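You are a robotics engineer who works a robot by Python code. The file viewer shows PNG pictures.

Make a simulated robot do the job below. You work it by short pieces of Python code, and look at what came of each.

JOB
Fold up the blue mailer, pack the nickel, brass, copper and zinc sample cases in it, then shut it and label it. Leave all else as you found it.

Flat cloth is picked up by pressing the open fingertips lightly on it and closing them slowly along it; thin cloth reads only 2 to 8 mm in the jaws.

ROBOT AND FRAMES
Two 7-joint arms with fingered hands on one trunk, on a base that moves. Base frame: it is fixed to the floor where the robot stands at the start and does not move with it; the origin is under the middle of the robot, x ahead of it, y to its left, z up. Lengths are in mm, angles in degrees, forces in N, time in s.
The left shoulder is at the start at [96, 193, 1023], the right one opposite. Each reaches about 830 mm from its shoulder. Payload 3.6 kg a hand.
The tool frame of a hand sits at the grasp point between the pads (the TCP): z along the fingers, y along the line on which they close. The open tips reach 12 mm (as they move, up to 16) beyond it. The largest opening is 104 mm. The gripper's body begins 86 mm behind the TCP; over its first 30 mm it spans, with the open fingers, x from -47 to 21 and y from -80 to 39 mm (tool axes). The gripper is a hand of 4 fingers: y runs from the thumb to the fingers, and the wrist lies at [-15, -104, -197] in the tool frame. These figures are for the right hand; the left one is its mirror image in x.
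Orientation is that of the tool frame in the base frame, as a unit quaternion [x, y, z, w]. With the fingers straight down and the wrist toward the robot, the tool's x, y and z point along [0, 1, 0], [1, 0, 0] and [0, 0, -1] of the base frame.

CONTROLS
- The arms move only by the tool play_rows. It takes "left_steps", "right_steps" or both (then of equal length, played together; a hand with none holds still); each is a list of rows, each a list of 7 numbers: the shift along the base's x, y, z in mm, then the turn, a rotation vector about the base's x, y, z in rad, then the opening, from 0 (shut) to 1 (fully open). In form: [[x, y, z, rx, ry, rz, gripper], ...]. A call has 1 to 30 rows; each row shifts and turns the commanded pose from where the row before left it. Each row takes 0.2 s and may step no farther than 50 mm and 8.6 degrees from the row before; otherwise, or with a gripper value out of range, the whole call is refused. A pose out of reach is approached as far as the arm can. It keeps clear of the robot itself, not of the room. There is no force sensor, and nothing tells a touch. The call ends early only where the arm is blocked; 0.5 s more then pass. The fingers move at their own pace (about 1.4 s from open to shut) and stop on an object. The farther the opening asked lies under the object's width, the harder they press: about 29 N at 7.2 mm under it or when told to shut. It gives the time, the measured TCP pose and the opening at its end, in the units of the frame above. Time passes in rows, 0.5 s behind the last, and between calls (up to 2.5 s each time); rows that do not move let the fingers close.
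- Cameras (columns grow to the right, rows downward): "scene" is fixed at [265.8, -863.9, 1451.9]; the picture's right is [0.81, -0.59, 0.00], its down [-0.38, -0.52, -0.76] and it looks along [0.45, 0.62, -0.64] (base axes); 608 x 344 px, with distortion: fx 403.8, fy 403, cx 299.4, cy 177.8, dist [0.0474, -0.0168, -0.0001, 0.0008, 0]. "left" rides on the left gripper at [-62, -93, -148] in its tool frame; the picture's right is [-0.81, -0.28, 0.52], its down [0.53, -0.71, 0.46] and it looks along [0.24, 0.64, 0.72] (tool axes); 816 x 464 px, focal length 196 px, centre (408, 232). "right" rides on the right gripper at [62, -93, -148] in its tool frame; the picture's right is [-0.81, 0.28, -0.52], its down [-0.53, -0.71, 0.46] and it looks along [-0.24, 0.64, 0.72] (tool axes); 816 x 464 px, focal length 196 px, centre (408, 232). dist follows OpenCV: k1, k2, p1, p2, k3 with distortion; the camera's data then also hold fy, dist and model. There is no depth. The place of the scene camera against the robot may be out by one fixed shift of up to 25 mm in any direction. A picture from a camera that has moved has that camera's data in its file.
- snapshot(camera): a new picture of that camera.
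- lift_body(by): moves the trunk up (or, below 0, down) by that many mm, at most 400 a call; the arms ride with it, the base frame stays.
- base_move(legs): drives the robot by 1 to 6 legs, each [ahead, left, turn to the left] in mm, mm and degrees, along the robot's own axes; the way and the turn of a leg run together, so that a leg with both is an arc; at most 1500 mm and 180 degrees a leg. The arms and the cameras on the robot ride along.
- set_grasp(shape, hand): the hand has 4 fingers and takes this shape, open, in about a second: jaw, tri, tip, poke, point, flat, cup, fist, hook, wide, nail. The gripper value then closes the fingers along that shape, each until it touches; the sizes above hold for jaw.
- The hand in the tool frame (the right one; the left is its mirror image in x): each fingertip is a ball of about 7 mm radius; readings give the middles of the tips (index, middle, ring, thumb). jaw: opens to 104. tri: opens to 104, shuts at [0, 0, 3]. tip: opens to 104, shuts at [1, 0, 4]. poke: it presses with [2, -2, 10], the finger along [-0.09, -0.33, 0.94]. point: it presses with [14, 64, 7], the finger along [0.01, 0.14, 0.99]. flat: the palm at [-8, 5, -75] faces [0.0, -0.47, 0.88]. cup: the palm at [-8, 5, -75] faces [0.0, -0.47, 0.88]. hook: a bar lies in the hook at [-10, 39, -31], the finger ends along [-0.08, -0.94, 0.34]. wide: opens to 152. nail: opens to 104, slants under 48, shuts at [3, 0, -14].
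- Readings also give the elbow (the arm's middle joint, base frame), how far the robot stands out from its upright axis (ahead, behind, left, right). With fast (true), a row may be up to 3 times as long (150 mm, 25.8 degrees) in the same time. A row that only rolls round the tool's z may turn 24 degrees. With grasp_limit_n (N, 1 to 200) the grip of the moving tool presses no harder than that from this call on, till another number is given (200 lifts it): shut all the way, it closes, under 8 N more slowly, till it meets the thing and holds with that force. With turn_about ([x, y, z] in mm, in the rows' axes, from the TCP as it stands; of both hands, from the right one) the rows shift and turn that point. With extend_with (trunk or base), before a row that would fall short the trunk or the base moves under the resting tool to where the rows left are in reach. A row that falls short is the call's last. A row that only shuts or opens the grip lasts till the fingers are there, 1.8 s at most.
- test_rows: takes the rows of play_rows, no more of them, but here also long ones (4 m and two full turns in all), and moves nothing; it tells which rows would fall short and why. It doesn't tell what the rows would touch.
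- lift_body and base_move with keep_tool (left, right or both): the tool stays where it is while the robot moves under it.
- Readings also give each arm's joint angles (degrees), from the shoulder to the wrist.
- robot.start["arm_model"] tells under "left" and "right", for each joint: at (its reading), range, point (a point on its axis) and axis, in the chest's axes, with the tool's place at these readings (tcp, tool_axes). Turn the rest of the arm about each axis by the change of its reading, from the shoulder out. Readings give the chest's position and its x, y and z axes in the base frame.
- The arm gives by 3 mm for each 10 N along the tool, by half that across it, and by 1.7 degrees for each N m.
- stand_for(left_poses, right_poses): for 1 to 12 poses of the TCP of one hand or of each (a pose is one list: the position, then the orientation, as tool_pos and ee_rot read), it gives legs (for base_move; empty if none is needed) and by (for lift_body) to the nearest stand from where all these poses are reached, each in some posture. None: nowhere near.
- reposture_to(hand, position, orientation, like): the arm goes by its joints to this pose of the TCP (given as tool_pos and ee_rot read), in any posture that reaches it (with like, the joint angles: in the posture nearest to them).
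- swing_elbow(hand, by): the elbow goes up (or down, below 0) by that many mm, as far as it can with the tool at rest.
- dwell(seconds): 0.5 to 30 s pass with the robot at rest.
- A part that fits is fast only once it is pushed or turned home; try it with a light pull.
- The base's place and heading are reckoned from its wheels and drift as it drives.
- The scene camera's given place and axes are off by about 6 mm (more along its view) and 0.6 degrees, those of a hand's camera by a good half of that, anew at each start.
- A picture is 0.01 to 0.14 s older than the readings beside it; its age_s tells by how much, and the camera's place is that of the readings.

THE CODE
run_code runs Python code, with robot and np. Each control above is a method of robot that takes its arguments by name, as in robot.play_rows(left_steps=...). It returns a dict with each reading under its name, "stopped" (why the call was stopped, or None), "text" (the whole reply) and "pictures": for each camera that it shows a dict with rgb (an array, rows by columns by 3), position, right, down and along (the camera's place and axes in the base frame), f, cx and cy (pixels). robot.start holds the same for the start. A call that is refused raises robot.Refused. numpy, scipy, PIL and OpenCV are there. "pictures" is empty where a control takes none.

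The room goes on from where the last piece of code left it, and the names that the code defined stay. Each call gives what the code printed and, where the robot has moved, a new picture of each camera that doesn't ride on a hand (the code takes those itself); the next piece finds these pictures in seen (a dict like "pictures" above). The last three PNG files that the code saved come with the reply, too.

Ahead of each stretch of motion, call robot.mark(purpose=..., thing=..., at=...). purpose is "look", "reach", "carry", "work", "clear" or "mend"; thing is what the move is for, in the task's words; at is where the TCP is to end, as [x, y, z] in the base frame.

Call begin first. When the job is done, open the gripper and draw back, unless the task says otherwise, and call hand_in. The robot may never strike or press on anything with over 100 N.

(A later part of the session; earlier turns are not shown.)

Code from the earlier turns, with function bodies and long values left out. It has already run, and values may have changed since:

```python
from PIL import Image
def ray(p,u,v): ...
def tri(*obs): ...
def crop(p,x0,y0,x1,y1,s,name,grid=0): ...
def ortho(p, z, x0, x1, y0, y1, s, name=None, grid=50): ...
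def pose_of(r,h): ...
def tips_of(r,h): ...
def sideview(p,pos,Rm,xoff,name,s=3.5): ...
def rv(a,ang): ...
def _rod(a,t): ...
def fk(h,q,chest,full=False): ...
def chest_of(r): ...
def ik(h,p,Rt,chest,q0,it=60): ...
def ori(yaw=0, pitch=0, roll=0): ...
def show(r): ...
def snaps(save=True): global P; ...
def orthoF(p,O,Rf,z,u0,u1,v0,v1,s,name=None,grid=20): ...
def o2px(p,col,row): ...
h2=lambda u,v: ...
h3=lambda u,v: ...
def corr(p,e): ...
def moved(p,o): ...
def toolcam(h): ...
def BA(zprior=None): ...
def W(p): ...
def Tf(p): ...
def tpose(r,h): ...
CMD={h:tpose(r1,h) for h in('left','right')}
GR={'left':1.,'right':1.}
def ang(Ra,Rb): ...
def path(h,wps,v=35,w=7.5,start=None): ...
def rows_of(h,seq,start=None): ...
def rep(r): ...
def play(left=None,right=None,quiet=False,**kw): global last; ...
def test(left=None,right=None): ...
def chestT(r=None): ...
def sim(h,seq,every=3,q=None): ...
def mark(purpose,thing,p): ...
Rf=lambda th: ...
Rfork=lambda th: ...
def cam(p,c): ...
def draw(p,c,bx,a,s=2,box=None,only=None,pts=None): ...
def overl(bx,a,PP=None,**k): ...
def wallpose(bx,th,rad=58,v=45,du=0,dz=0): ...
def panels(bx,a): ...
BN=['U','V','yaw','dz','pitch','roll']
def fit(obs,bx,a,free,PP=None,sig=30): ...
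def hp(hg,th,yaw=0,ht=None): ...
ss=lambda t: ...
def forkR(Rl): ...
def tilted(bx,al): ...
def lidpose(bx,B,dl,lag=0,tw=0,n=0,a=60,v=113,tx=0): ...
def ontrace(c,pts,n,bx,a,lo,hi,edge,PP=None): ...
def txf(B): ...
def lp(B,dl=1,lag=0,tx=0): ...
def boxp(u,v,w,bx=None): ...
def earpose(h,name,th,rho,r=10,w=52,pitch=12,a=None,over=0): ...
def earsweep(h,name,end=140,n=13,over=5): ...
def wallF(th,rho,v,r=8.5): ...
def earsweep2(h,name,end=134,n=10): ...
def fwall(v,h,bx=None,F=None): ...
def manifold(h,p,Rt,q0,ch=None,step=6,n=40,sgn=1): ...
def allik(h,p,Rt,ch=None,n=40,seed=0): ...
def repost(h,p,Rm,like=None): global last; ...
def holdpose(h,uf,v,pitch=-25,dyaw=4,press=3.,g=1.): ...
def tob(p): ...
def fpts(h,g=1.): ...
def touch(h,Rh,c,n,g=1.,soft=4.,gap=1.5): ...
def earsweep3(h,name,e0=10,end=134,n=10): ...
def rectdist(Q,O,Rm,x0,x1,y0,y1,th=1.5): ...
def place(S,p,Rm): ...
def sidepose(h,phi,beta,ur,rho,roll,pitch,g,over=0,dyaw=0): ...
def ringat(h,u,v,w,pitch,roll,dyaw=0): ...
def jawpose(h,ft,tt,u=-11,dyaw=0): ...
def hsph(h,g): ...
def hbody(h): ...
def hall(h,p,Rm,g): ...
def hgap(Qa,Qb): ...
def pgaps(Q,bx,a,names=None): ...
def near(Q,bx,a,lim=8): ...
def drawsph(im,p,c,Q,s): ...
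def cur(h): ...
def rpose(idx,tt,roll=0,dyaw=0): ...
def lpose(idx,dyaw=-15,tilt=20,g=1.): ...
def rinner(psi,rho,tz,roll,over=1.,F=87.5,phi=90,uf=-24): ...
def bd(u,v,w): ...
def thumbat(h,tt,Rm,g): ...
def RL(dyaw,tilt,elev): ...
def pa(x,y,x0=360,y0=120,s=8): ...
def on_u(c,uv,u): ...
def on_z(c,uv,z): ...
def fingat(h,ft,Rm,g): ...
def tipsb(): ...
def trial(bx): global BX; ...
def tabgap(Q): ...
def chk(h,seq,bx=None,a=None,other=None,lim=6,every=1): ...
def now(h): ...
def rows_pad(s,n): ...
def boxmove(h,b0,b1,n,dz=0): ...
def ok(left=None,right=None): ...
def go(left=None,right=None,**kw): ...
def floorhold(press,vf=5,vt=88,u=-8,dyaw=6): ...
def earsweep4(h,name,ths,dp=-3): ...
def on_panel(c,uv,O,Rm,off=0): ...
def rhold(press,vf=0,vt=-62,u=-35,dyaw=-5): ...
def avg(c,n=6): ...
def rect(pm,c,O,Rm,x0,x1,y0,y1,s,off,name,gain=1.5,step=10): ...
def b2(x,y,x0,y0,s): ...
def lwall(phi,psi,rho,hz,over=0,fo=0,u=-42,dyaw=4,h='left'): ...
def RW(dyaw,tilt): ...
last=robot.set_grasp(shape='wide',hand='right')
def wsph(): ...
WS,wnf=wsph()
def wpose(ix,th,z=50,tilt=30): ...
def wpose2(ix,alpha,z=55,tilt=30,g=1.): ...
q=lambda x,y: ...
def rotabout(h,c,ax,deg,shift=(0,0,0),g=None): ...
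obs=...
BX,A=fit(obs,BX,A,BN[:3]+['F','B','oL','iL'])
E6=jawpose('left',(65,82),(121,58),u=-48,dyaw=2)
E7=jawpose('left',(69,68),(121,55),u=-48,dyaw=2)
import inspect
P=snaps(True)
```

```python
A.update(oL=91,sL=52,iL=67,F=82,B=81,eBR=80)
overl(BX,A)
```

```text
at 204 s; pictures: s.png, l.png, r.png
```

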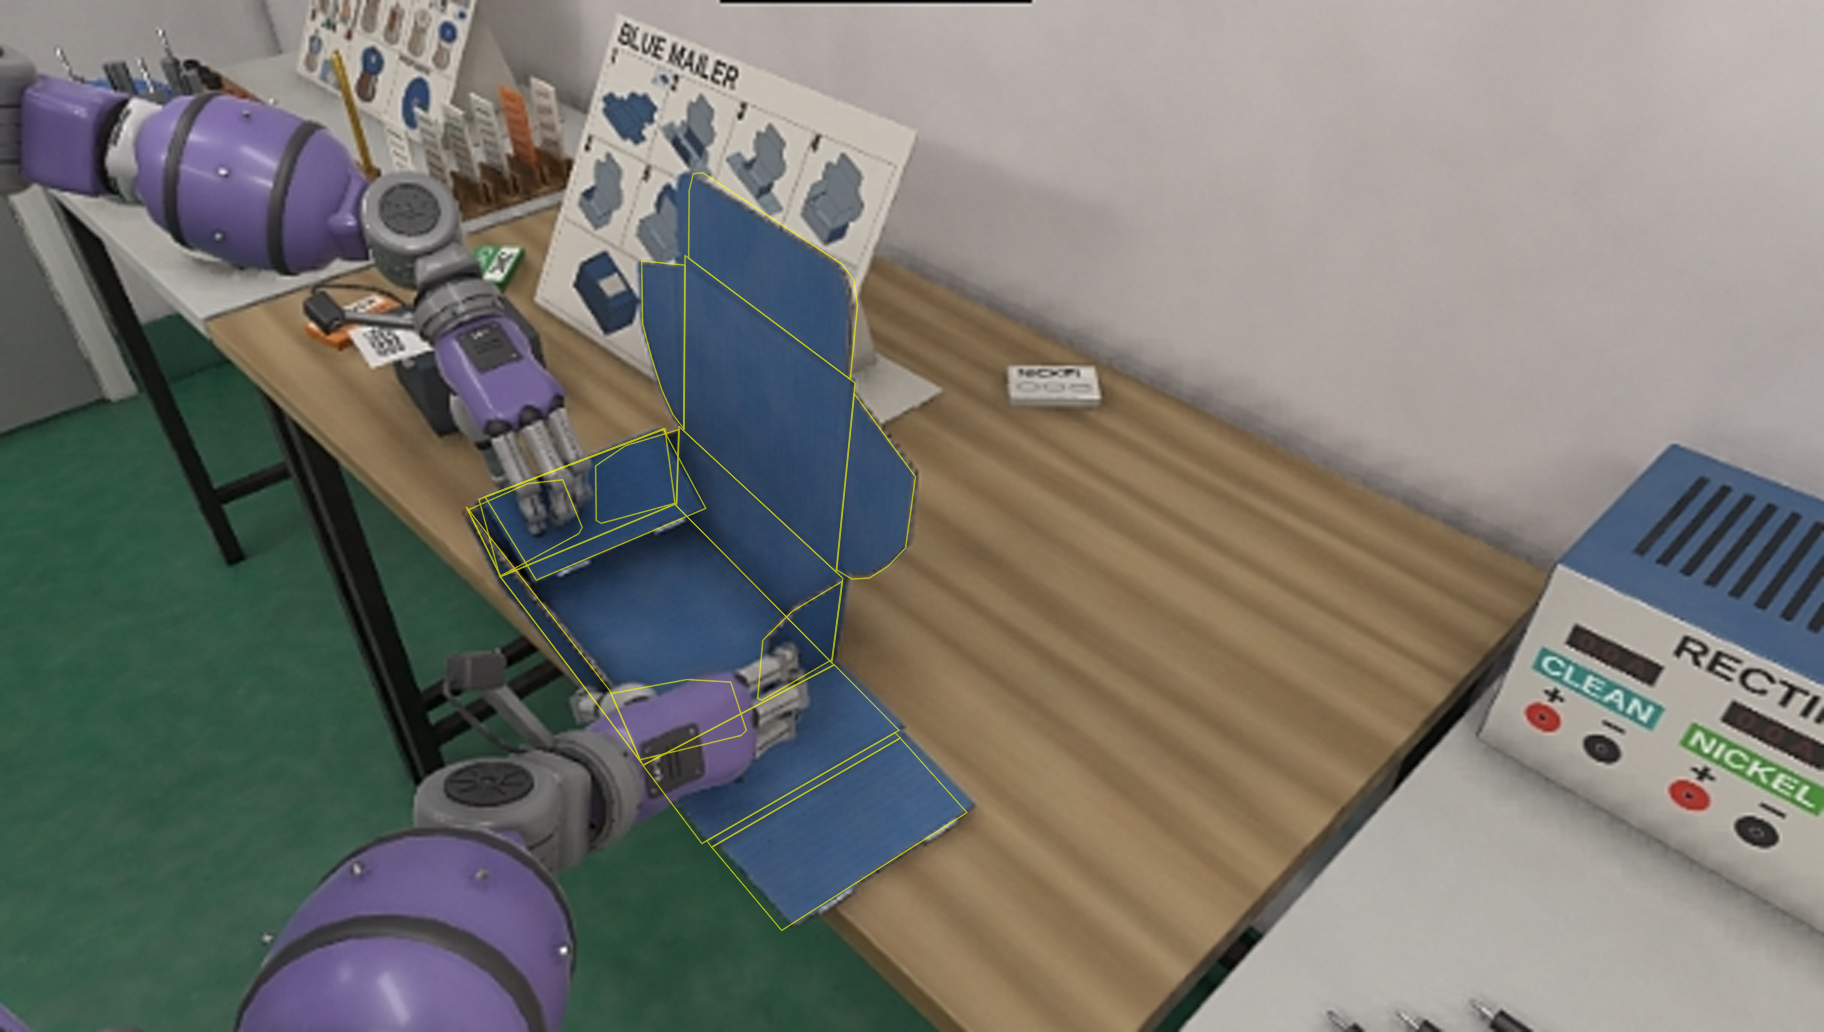

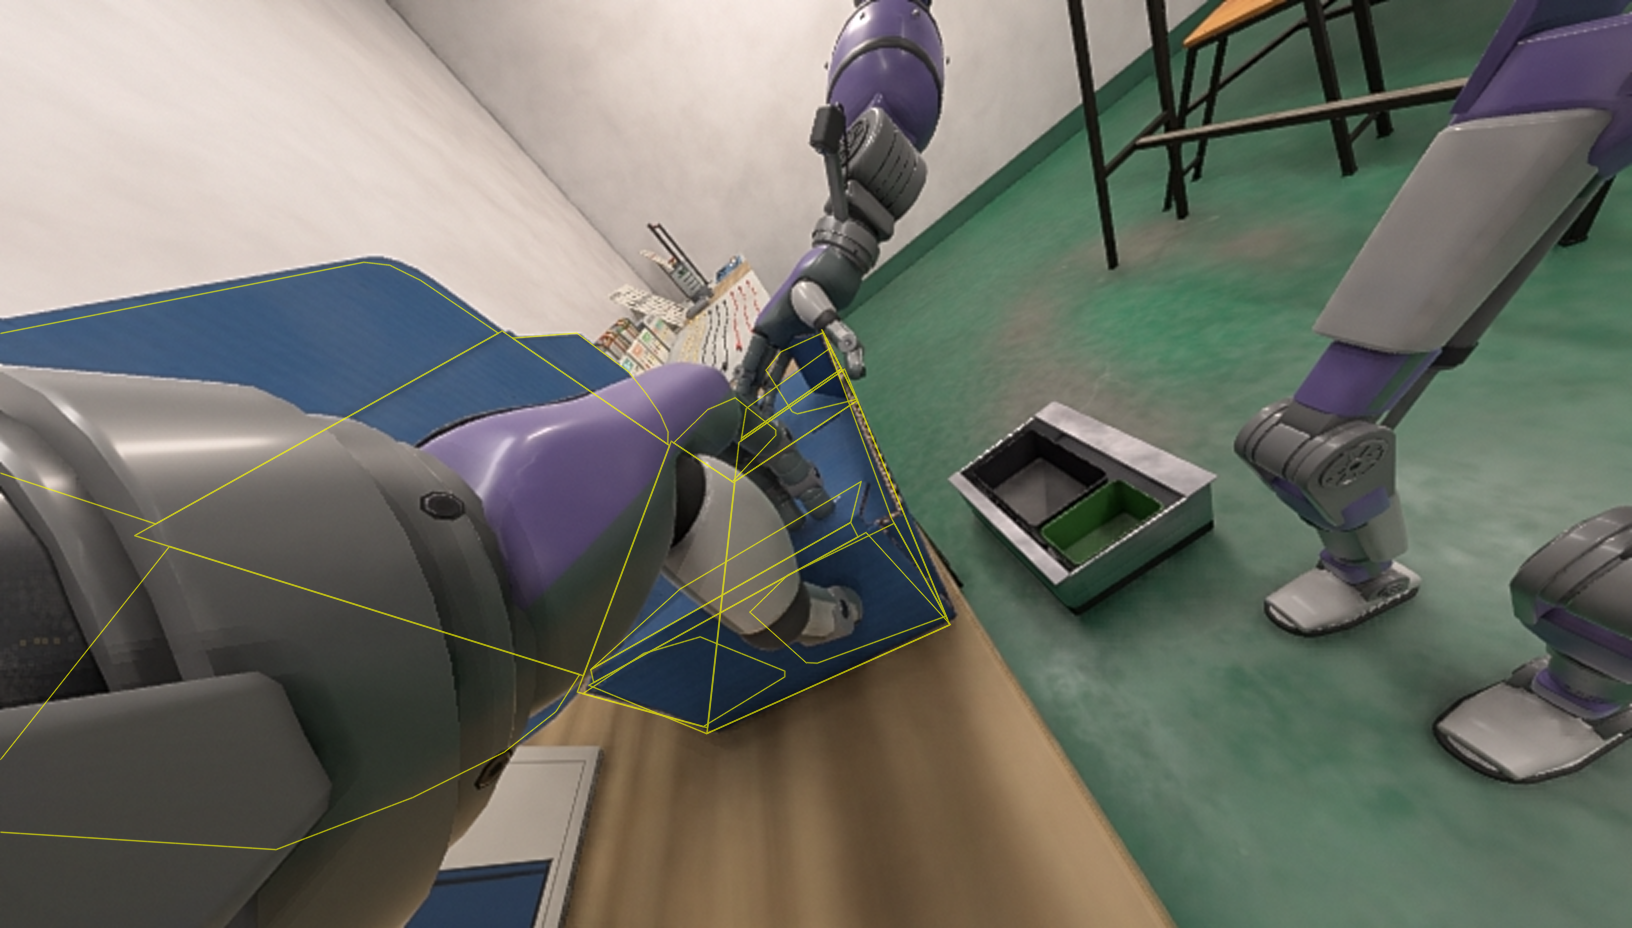

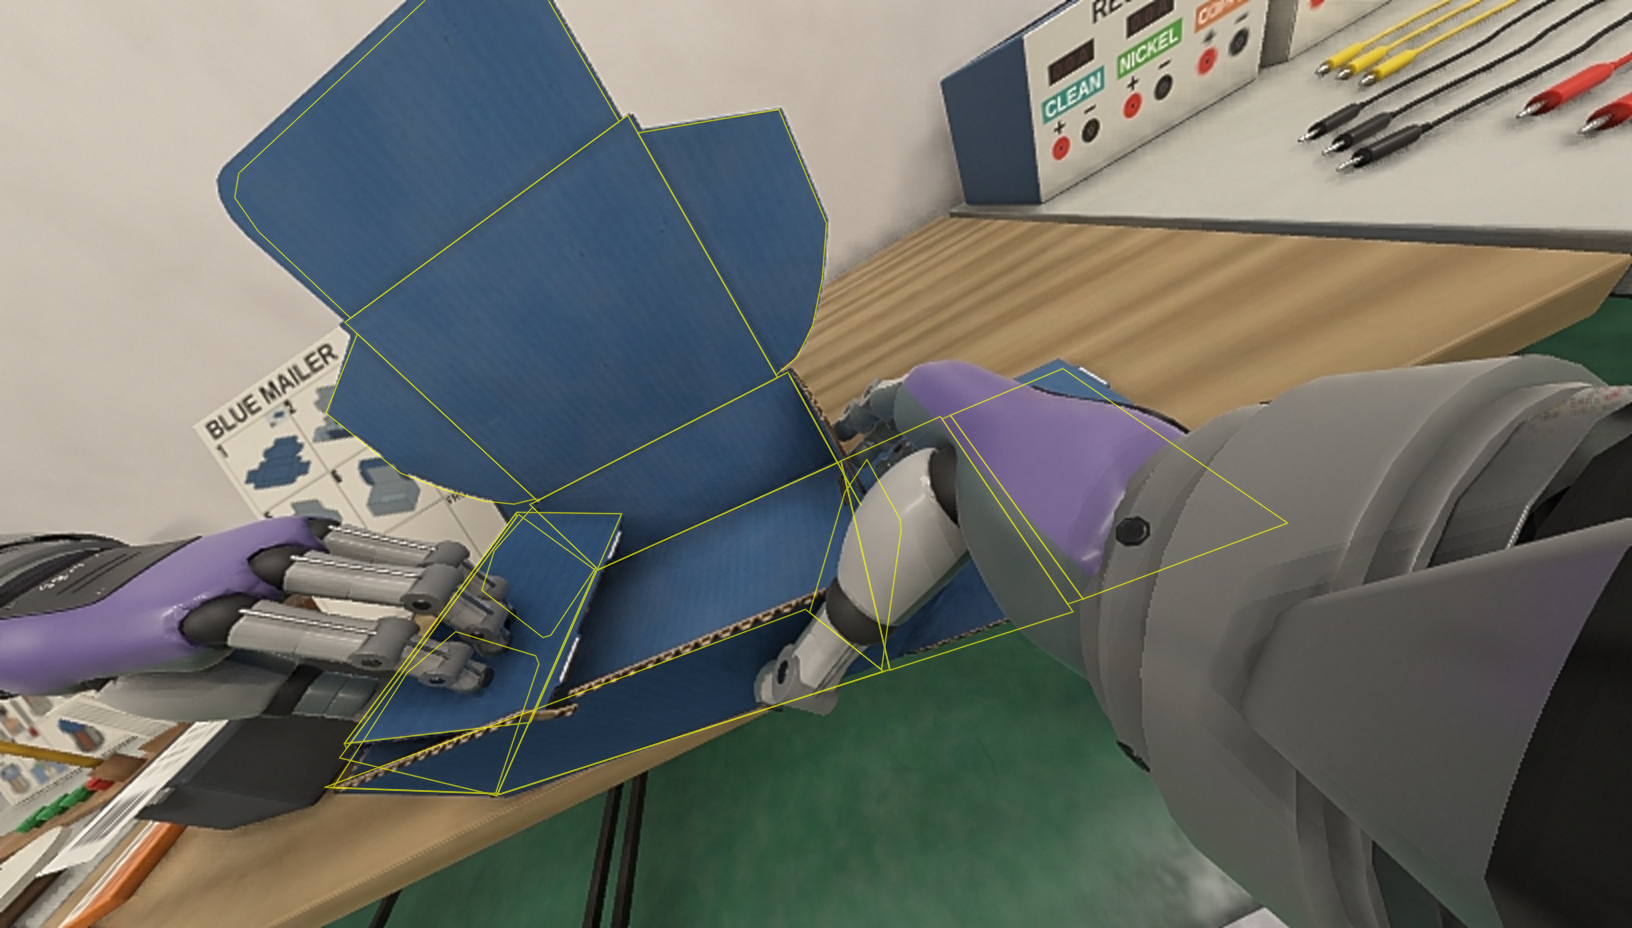

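```python
obs=[('left','oL',0,(954,617)),('left','oL',3,(717,729)),('left','oL',2,(589,691)),('right','base',1,(503,795)),
('scene','iR',2,(973,804)),('scene','iR',1,(795,923)),('right','iR',2,(1060,360)),('right','iL',2,(622,517)),('scene','iL',2,(702,511)),('scene','iL',1,(534,583)),
('right','F',2,(338,790)),('right','lid',2,(342,323)),('right','lid',3,(633,115)),('right','B',3,(790,369)),('scene','F',2,(470,511))]
pl=panels(BX,A)[0]
for n in ['F','B','lid','oL','iR']: print(n,tob(pl[n]).round().tolist())
b,a=fit(obs,BX,A,BN[:3]+['F','B','oL','iL'])
```

```text
F [[-77.0, -115.0, 3.0], [-77.0, 115.0, 3.0], [-87.0, 115.0, 79.0], [-87.0, -115.0, 79.0]]
B [[77.0, -115.0, 3.0], [77.0, 115.0, 3.0], [89.0, 115.0, 79.0], [89.0, -115.0, 79.0]]
lid [[89.0, -107.0, 79.0], [89.0, 107.0, 79.0], [108.0, 107.0, 226.0], [108.0, -107.0, 226.0]]
oL [[-77.0, 118.0, 3.0], [-77.0, 116.0, 81.0], [77.0, 116.0, 81.0], [77.0, 117.0, 3.0]]
iR [[-73.0, -201.0, 3.0], [-70.0, -276.0, 3.0], [70.0, -276.0, 3.0], [74.0, -201.0, 3.0]]
fit [76.1, 57.3, -6.2, 1.5, 0.0, 0.0] {'F': 82.1, 'B': 81.1, 'lid': 1.5, 'oL': 87.9, 'wL': 0, 'eBL': 90, 'eFL': 90, 'sL': 52, 'iL': 73.2, 'eFR': 64.8, 'eBR': 80} res [3.2, 4.2, 0.9, 0.9, 1.9, 2.1, 1.5, 1.5, 0.9, 0.6, 4.3, 0.7, 1.4, 0.5, 0.9]
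at 204 s; pictures: none, as the robot has not moved
```

```python
BX,A=b,a
tipsb()
print(A)
for psi,rho,hz in [(213,45,55),(225,42,54),(240,38,52),(255,34,50),(268,30,48)]:
    ps=lwall(90,psi,rho,hz,over=0,fo=0,u=-46,dyaw=2)
print(tob(CMD['left'][0]))
```

```text
left err [ 0.5 -1.9  4.1] w 35.6 [[-51.9, 77.8, 69.9], [-34.6, 75.8, 71.2], [-19.5, 80.0, 73.6], [-47.0, 126.0, 57.8]]
  right err [-0.5 -0.5  0.1] w 122.3 [[27.5, -130.8, 56.0], [18.9, -133.7, 38.3], [15.7, -142.4, 24.2], [-93.7, -78.0, 46.8]]
  t 203.8 None []
{'F': 82.13774552694296, 'B': 81.10083381971445, 'lid': 1.5, 'oL': 87.93060772425173, 'wL': 0, 'eBL': 90, 'eFL': 90, 'sL': 52, 'iL': 73.20051225501703, 'eFR': 64.82832865677685, 'eBR': 80}
90 213 thumb [-46. 126.  58.] fing [-46.  70.  68.] g 0.40 pitch 10 {'eFL': 2.9, 'oL': -0.0, 'iL': 0.0}
90 225 thumb [-46. 126.  57.] fing [-46.  76.  61.] g 0.34 pitch 5 {'eFL': 2.9, 'oL': -0.0, 'iL': -0.0}
90 240 thumb [-46. 126.  55.] fing [-46.  85.  55.] g 0.25 pitch 0 {'eFL': 2.9, 'oL': 0.0, 'iL': -0.0}
90 255 thumb [-46. 126.  53.] fing [-46.  94.  52.] g 0.16 pitch -1 {'eFL': 2.9, 'oL': -0.0, 'iL': 0.0}
90 268 thumb [-46. 126.  51.] fing [-46. 101.  52.] g 0.09 pitch 3 {'eFL': 2.9, 'oL': -0.0, 'iL': -0.0}
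[-46.83875273 100.11796651  64.40264858]
at 204 s; pictures: none, as the robot has not moved
```

```python
p1=lwall(90,226,38,55,u=-46,dyaw=2); p2=lwall(90,245,34,54,u=-46,dyaw=2)
L=path('left',[(*p1,2),(*p2,2)])
mark('work','blue mailer left inner wall',p2[0])
go(left=L); snaps()
```

```text
90 226 thumb [-46. 126.  58.] fing [-46.  79.  63.] g 0.31 pitch 7 {'eFL': 2.9, 'oL': 0.0, 'iL': -0.0}
90 245 thumb [-46. 126.  57.] fing [-46.  89.  56.] g 0.21 pitch -1 {'eFL': 2.9, 'oL': 0.0, 'iL': 0.0}
  left err [-0.6 -7.9 10. ] w 34.1 [[-52.4, 78.7, 65.5], [-35.2, 76.2, 65.6], [-19.5, 81.1, 69.7], [-47.0, 125.3, 65.8]]
  right err [-0.6 -1.4 -0. ] w 117.8 [[25.5, -131.3, 55.0], [17.9, -133.0, 37.8], [13.6, -141.2, 24.5], [-91.3, -78.2, 45.8]]
  t 205.1 None []
at 205 s; pictures: scene, s.png, l.png, r.png
```

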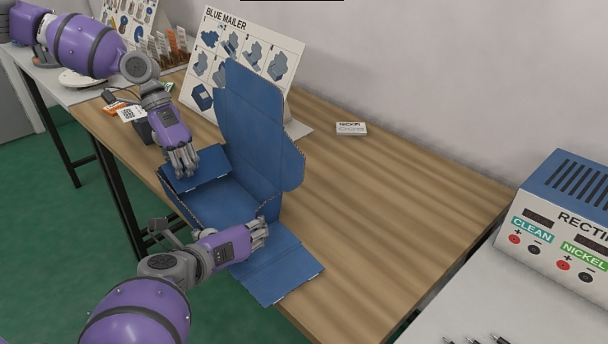

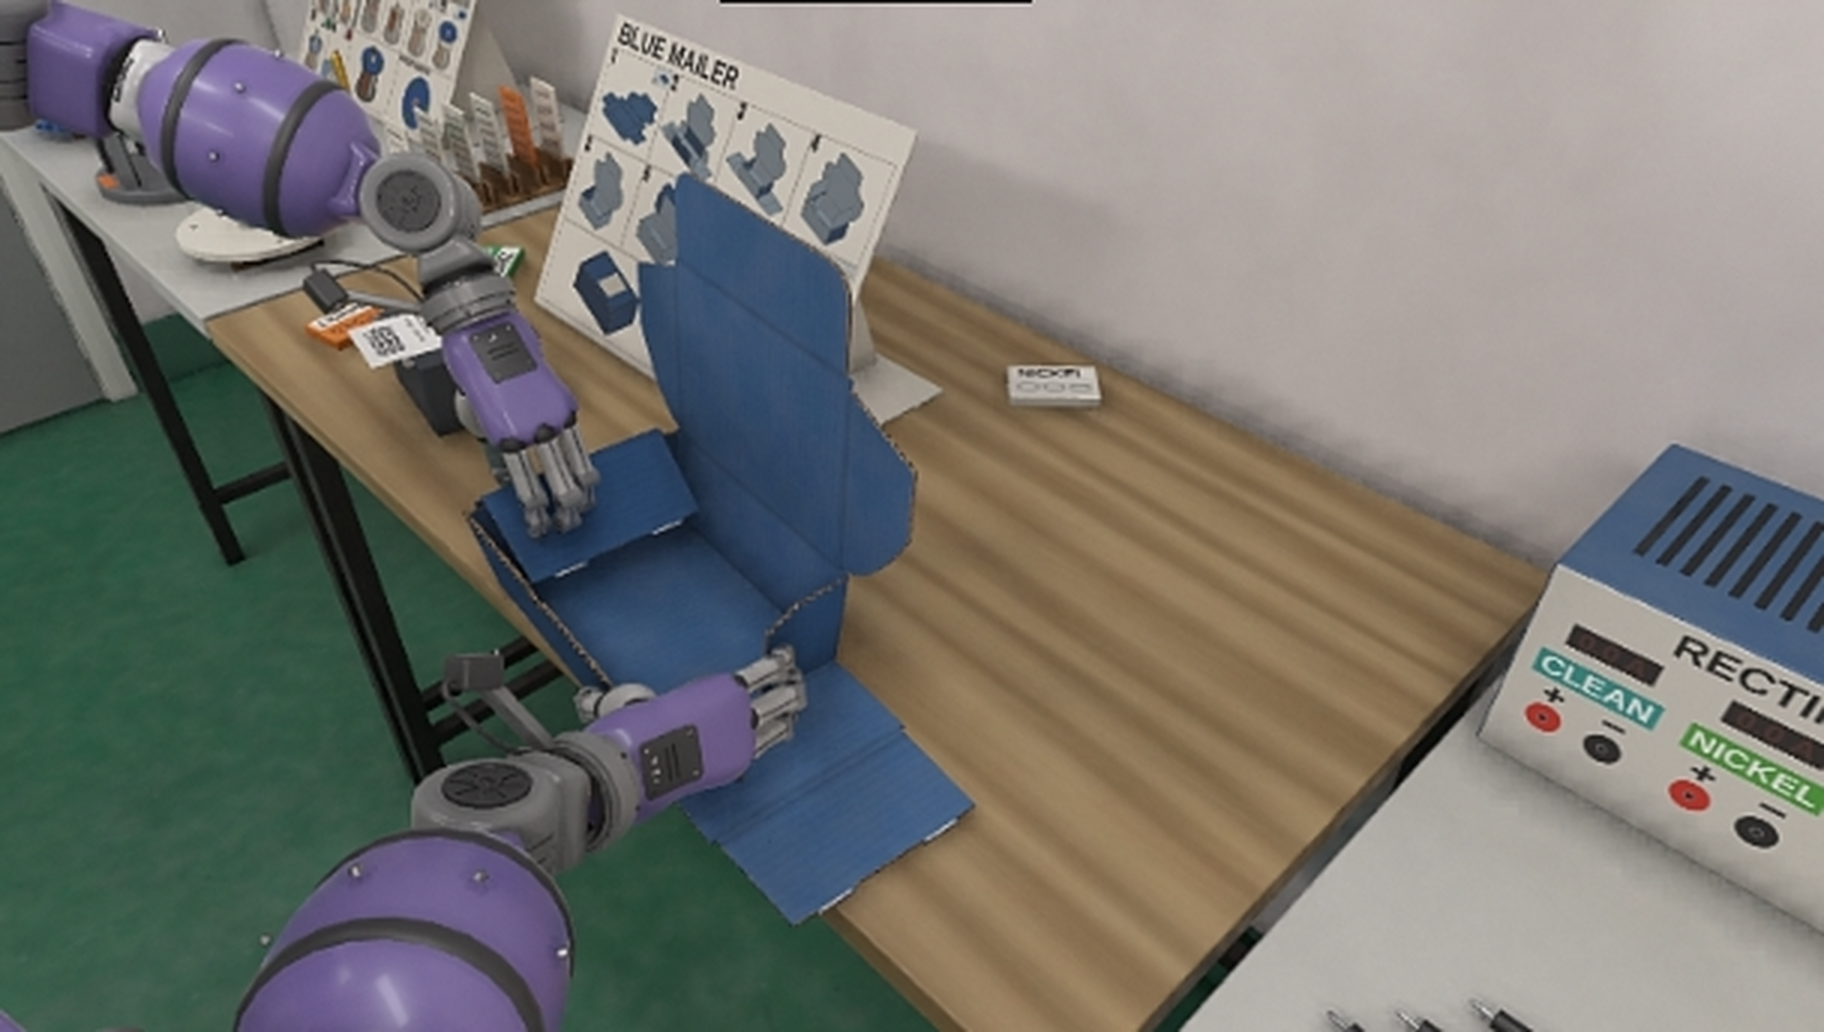

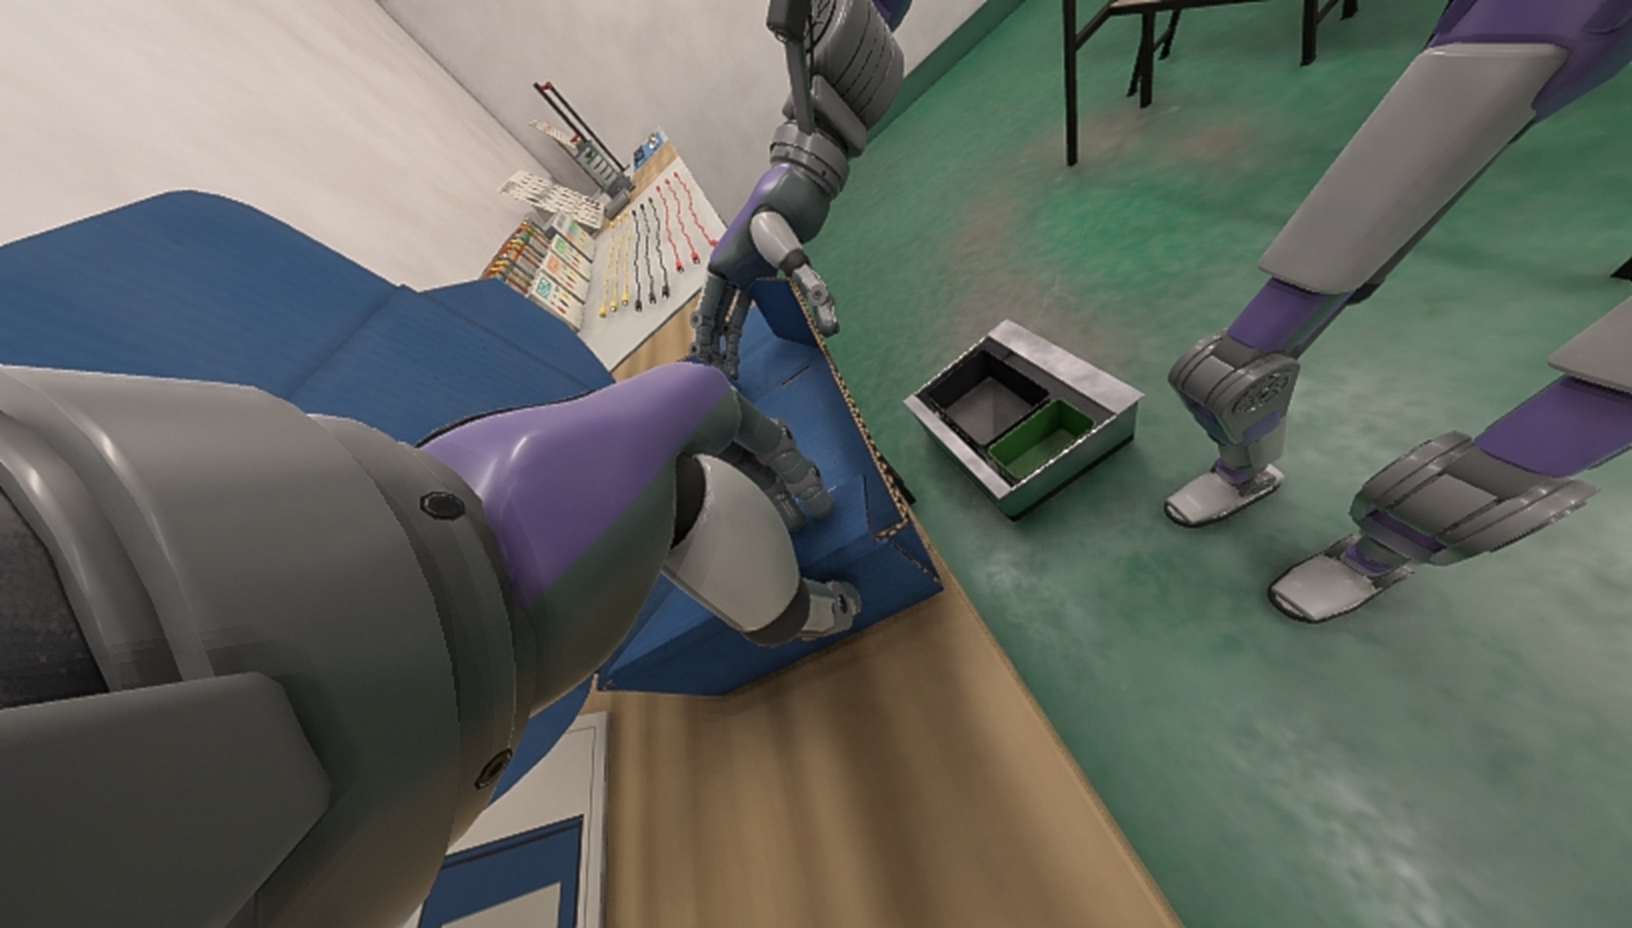

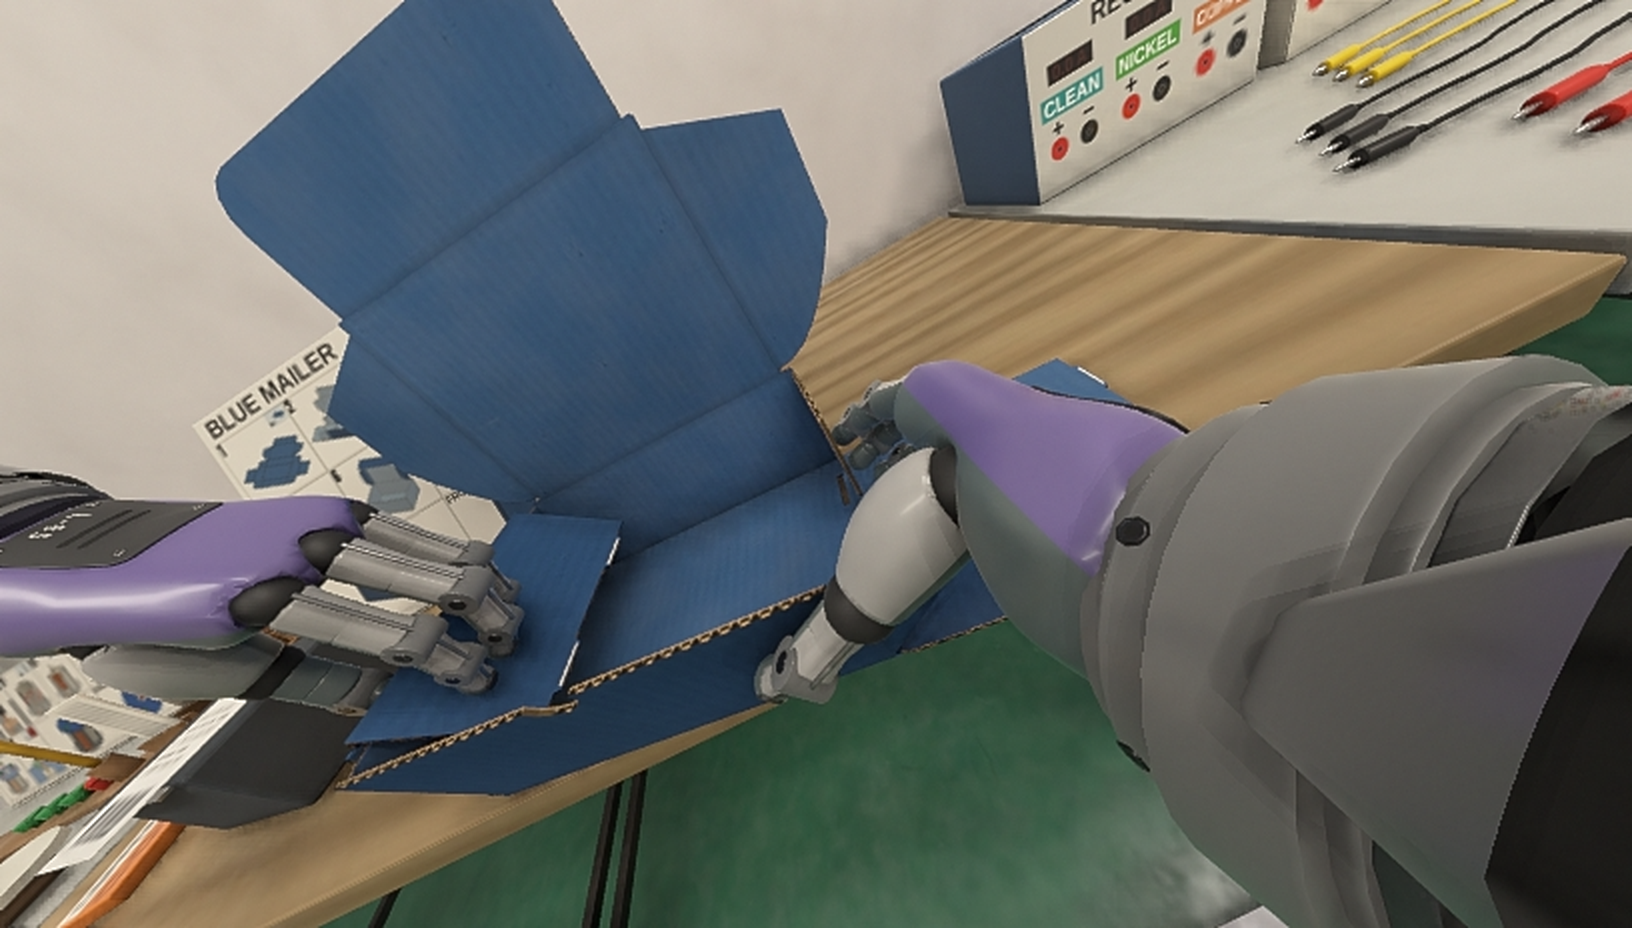

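```python
pl_=avg('left'); pr_=avg('right')
crop(pl_,410,225,490,310,11,'c1.png'); crop(pl_,280,310,380,360,11,'c2.png'); crop(pr_,155,340,255,410,11,'c3.png')
```

```text
at 205 s; pictures: c1.png, c2.png, c3.png
```

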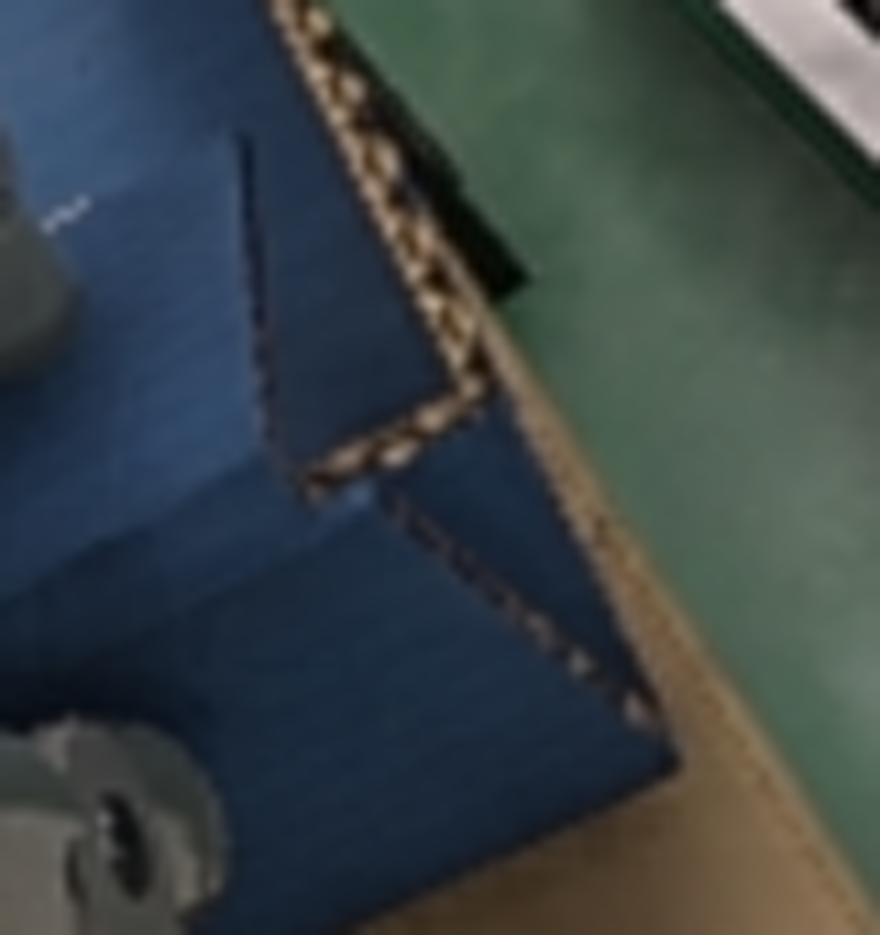

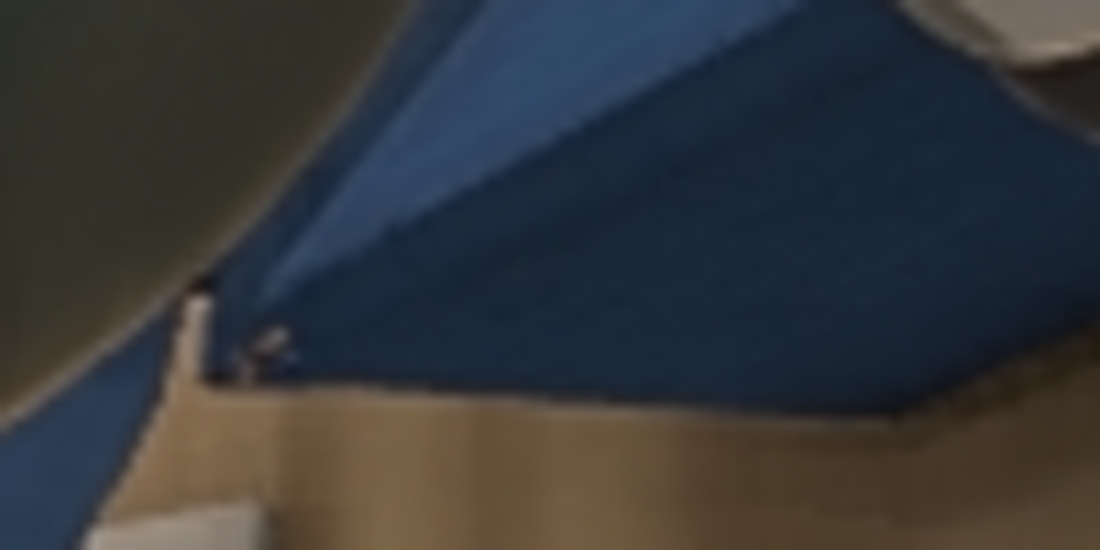

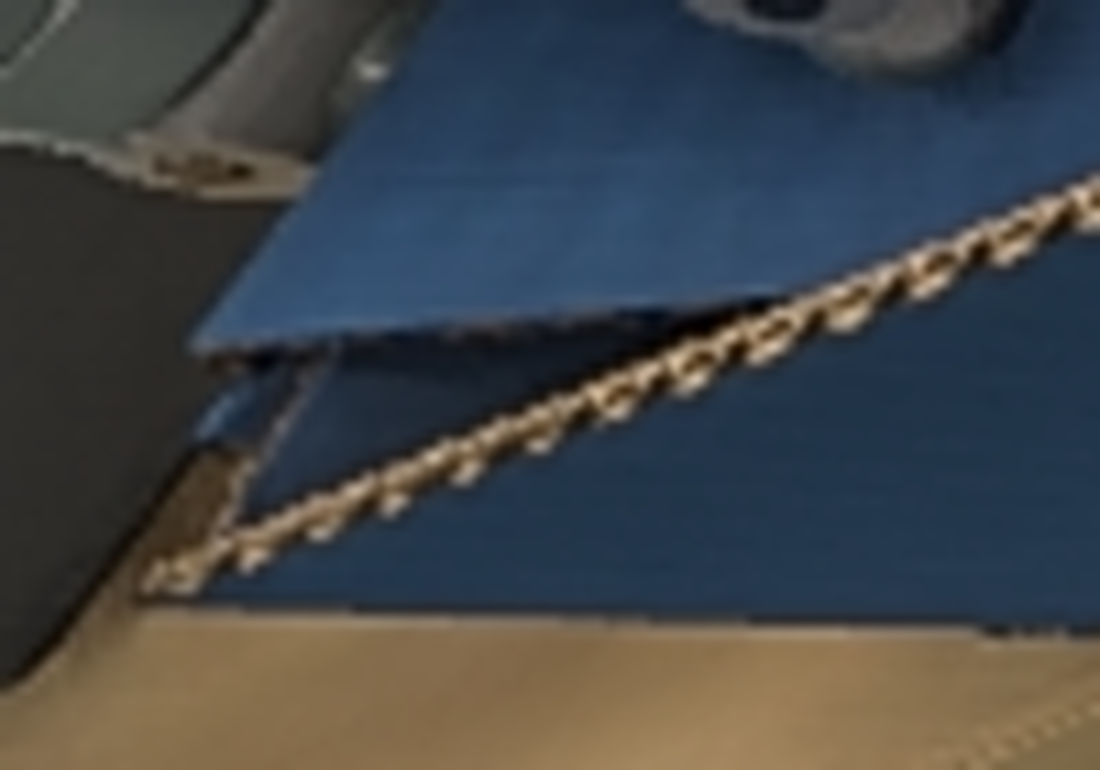

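```python
PP={'left':pl_,'right':pr_,'scene':P['scene']}
C={c:cam(PP[c],c) for c in PP}
def cp(x,y,x0,y0,s): return np.array([x0+(x+.5)/s-.5,y0+(y+.5)/s-.5])
l1=lambda x,y:cp(x,y,410,225,11); r3=lambda x,y:cp(x,y,155,340,11)
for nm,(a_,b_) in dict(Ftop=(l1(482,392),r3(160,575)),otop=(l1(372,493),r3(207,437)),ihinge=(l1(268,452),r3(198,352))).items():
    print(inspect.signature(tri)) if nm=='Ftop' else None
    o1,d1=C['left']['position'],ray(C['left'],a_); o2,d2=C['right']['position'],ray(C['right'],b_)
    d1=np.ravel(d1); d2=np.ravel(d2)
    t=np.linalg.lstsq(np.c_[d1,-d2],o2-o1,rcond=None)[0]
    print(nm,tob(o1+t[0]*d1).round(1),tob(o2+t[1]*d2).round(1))
print(tob(C['left']['position']),tob(C['right']['position']))
# ear top edge: intersection of two planes
def plane(c,p,q):
    n=np.cross(np.ravel(ray(C[c],p)),np.ravel(ray(C[c],q))); n/=np.linalg.norm(n); return n,n@C[c]['position']
def line(pa,pb,us):
    for u in us:
        ex=bd(1,0,0) if True else None
        M=np.array([pa[0],pb[0],ex]); X=np.linalg.solve(M,[pa[1],pb[1],ex@boxp(u,0,0)]); print('   ',tob(X).round(1))
print('ear'); line(plane('left',l1(470,403),l1(315,483)),plane('right',r3(222,527),r3(330,348)),[-85,-70,-40])
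print('ihinge'); line(plane('left',l1(262,455),l1(0,600)),plane('right',r3(198,348),r3(440,0)),[-75,-40])
```

```text
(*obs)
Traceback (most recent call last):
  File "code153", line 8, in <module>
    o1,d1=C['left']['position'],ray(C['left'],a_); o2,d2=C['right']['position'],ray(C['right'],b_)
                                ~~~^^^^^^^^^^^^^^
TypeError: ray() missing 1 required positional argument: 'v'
at 205 s; pictures: none, as the robot has not moved
```

```python
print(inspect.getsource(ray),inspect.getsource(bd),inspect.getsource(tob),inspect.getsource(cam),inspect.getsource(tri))
def plane(c,p,q):
    n=np.cross(np.ravel(ray(C[c],*p)),np.ravel(ray(C[c],*q))); n/=np.linalg.norm(n); return n,n@C[c]['position']
def line(pa,pb,us):
    ex=boxp(1,0,0)-boxp(0,0,0)
    for u in us:
        M=np.array([pa[0],pb[0],ex]); X=np.linalg.solve(M,[pa[1],pb[1],ex@boxp(u,0,0)]); print('   ',tob(X).round(1))
for nm,(a_,b_) in dict(Ftop=(l1(482,392),r3(160,575)),otop=(l1(372,493),r3(207,437)),ihinge=(l1(268,452),r3(198,352))).items():
    o1,d1=C['left']['position'],ray(C['left'],*a_); o2,d2=C['right']['position'],ray(C['right'],*b_)
    d1=np.ravel(d1); d2=np.ravel(d2)
    t=np.linalg.lstsq(np.c_[d1,-d2],o2-o1,rcond=None)[0]
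    print(nm,tob(o1+t[0]*d1).round(1),tob(o2+t[1]*d2).round(1))
print(tob(C['left']['position']),tob(C['right']['position']))
print('ear'); line(plane('left',l1(470,403),l1(315,483)),plane('right',r3(222,527),r3(330,348)),[-85,-70,-40])
print('ihinge'); line(plane('left',l1(262,455),l1(0,600)),plane('right',r3(198,348),r3(440,0)),[-75,-40])
```

```text
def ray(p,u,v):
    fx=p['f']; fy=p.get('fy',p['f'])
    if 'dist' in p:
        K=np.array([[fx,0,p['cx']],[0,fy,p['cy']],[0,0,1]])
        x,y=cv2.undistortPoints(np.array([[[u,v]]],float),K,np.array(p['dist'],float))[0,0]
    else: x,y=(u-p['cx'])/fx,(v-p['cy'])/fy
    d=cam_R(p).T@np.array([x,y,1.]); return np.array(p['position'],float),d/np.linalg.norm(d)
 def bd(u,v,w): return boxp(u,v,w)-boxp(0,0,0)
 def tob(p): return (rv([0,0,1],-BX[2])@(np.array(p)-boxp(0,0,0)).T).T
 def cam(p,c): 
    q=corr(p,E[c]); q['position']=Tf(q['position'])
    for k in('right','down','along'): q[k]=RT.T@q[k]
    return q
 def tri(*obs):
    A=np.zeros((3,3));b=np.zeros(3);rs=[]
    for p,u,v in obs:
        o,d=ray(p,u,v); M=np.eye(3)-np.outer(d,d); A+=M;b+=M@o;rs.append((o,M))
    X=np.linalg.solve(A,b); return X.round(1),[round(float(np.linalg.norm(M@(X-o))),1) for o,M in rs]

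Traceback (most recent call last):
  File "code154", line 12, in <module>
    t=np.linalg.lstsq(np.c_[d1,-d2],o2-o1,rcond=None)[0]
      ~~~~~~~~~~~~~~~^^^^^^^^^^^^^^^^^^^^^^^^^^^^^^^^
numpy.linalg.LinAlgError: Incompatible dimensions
at 205 s; pictures: none, as the robot has not moved
```

```python
def plane(c,p,q):
    n=np.cross(ray(C[c],*p)[1],ray(C[c],*q)[1]); n/=np.linalg.norm(n); return n,n@C[c]['position']
for nm,(a_,b_) in dict(Ftop=(l1(482,392),r3(160,575)),otop=(l1(372,493),r3(207,437)),ihinge=(l1(268,452),r3(198,352))).items():
    o1,d1=ray(C['left'],*a_); o2,d2=ray(C['right'],*b_)
    t=np.linalg.lstsq(np.c_[d1,-d2],o2-o1,rcond=None)[0]
    print(nm,tob(o1+t[0]*d1).round(1),tob(o2+t[1]*d2).round(1))
print(tob(C['left']['position']),tob(C['right']['position']))
print('ear'); line(plane('left',l1(470,403),l1(315,483)),plane('right',r3(222,527),r3(330,348)),[-85,-70,-40])
print('ihinge'); line(plane('left',l1(262,455),l1(0,600)),plane('right',r3(198,348),r3(440,0)),[-75,-40])
o1,d1=ray(C['left'],*l1(678,765)); o2,d2=ray(C['right'],*h2(505,794)); t=np.linalg.lstsq(np.c_[d1,-d2],o2-o1,rcond=None)[0]; print('corner',tob(o1+t[0]*d1).round(1),tob(o2+t[1]*d2).round(1))
```

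```text
Ftop [-88.4 115.4  78.5] [-85.9 115.   79.1]
otop [-78.9 119.1  80. ] [-76.6 118.6  80.8]
ihinge [-74.7 115.6  85.5] [-72.8 115.3  86.3]
[-110.06319117  188.51691024  211.79298612] [-161.13987132 -152.0411897   178.38518338]
ear
    [-85.  115.   77.2]
    [-70.  115.3  78.3]
    [-40.  115.9  80.5]
ihinge
    [-75.  115.9  86.1]
    [-40.  116.7  87.1]
corner [-77.7 118.2   3.6] [-75.9 117.9   3.9]
at 205 s; pictures: none, as the robot has not moved
```

```python
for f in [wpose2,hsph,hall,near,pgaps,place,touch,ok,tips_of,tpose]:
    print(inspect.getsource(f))
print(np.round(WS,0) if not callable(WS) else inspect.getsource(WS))
p,Rm=tpose(last,'right'); print((Tf(tips_of(last,'right'))-p)@Rm, GR)
```

```text
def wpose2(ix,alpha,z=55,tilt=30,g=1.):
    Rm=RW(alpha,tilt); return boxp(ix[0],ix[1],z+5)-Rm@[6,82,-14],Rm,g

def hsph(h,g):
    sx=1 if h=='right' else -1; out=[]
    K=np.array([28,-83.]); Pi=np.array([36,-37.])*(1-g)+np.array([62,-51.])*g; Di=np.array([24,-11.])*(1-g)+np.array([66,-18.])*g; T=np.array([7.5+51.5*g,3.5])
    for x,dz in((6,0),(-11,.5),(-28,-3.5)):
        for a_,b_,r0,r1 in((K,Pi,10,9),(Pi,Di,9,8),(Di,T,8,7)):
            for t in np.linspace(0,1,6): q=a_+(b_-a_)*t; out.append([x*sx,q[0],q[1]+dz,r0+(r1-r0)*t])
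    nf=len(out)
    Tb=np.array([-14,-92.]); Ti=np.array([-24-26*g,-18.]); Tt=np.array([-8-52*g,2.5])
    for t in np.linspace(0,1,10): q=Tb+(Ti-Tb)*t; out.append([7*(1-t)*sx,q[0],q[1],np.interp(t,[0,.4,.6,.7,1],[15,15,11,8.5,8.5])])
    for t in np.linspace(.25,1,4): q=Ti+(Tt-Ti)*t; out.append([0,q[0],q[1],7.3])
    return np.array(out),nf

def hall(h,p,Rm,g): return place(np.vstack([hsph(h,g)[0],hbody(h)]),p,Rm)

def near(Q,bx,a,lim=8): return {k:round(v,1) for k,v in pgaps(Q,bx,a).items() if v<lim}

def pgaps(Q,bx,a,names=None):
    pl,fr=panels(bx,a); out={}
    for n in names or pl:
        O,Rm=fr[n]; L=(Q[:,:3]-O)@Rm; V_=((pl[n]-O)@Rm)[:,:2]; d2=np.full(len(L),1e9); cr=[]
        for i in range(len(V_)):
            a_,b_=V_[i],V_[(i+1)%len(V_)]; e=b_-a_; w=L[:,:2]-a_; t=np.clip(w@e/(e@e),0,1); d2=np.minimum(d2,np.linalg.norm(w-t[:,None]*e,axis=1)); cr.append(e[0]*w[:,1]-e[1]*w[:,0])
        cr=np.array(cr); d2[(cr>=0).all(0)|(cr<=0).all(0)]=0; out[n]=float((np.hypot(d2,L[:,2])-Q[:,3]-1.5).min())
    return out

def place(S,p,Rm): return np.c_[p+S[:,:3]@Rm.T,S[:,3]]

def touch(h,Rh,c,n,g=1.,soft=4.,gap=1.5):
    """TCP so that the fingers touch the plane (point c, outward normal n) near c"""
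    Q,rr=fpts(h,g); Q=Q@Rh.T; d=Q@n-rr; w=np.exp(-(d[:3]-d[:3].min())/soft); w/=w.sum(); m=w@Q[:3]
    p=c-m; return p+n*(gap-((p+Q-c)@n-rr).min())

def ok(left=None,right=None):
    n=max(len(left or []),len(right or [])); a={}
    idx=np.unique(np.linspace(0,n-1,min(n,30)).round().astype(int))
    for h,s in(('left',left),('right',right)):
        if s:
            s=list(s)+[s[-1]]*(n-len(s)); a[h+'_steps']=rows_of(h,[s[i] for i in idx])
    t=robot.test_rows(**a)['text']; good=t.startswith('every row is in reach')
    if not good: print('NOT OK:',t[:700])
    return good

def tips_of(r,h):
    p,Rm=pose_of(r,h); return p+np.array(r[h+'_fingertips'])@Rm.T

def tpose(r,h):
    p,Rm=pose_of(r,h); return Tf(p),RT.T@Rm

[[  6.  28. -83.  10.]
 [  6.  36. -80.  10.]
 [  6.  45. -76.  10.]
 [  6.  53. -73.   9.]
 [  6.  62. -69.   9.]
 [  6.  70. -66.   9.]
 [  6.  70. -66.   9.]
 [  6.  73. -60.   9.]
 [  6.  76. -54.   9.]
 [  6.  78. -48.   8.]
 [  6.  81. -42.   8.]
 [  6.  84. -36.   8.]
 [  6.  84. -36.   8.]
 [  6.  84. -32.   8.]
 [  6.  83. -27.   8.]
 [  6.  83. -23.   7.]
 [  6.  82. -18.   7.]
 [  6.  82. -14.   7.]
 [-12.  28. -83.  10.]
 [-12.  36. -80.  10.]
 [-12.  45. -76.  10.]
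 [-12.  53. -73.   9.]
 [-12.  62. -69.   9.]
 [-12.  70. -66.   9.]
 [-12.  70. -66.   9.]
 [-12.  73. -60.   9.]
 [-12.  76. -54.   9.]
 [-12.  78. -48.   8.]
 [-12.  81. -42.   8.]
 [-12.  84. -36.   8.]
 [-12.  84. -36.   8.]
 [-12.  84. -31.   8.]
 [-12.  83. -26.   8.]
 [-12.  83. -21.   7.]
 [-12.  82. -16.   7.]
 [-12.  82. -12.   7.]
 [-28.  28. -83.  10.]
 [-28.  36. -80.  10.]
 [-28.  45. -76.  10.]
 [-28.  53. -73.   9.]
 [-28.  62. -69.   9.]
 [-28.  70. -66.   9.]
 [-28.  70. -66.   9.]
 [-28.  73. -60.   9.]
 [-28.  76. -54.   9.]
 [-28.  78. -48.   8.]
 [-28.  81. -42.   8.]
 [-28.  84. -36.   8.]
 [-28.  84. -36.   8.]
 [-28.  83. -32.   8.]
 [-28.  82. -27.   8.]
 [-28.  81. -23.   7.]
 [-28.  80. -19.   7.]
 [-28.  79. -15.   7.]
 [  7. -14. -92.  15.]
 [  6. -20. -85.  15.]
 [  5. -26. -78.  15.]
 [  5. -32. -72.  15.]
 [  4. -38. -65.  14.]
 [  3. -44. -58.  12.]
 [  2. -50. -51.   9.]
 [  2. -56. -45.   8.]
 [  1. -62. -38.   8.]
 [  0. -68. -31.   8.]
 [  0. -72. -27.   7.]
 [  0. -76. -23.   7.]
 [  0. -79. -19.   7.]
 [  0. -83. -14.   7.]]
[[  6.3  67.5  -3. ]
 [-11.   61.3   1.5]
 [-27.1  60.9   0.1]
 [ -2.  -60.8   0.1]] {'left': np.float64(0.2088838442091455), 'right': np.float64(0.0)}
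at 205 s; pictures: none, as the robot has not moved
```

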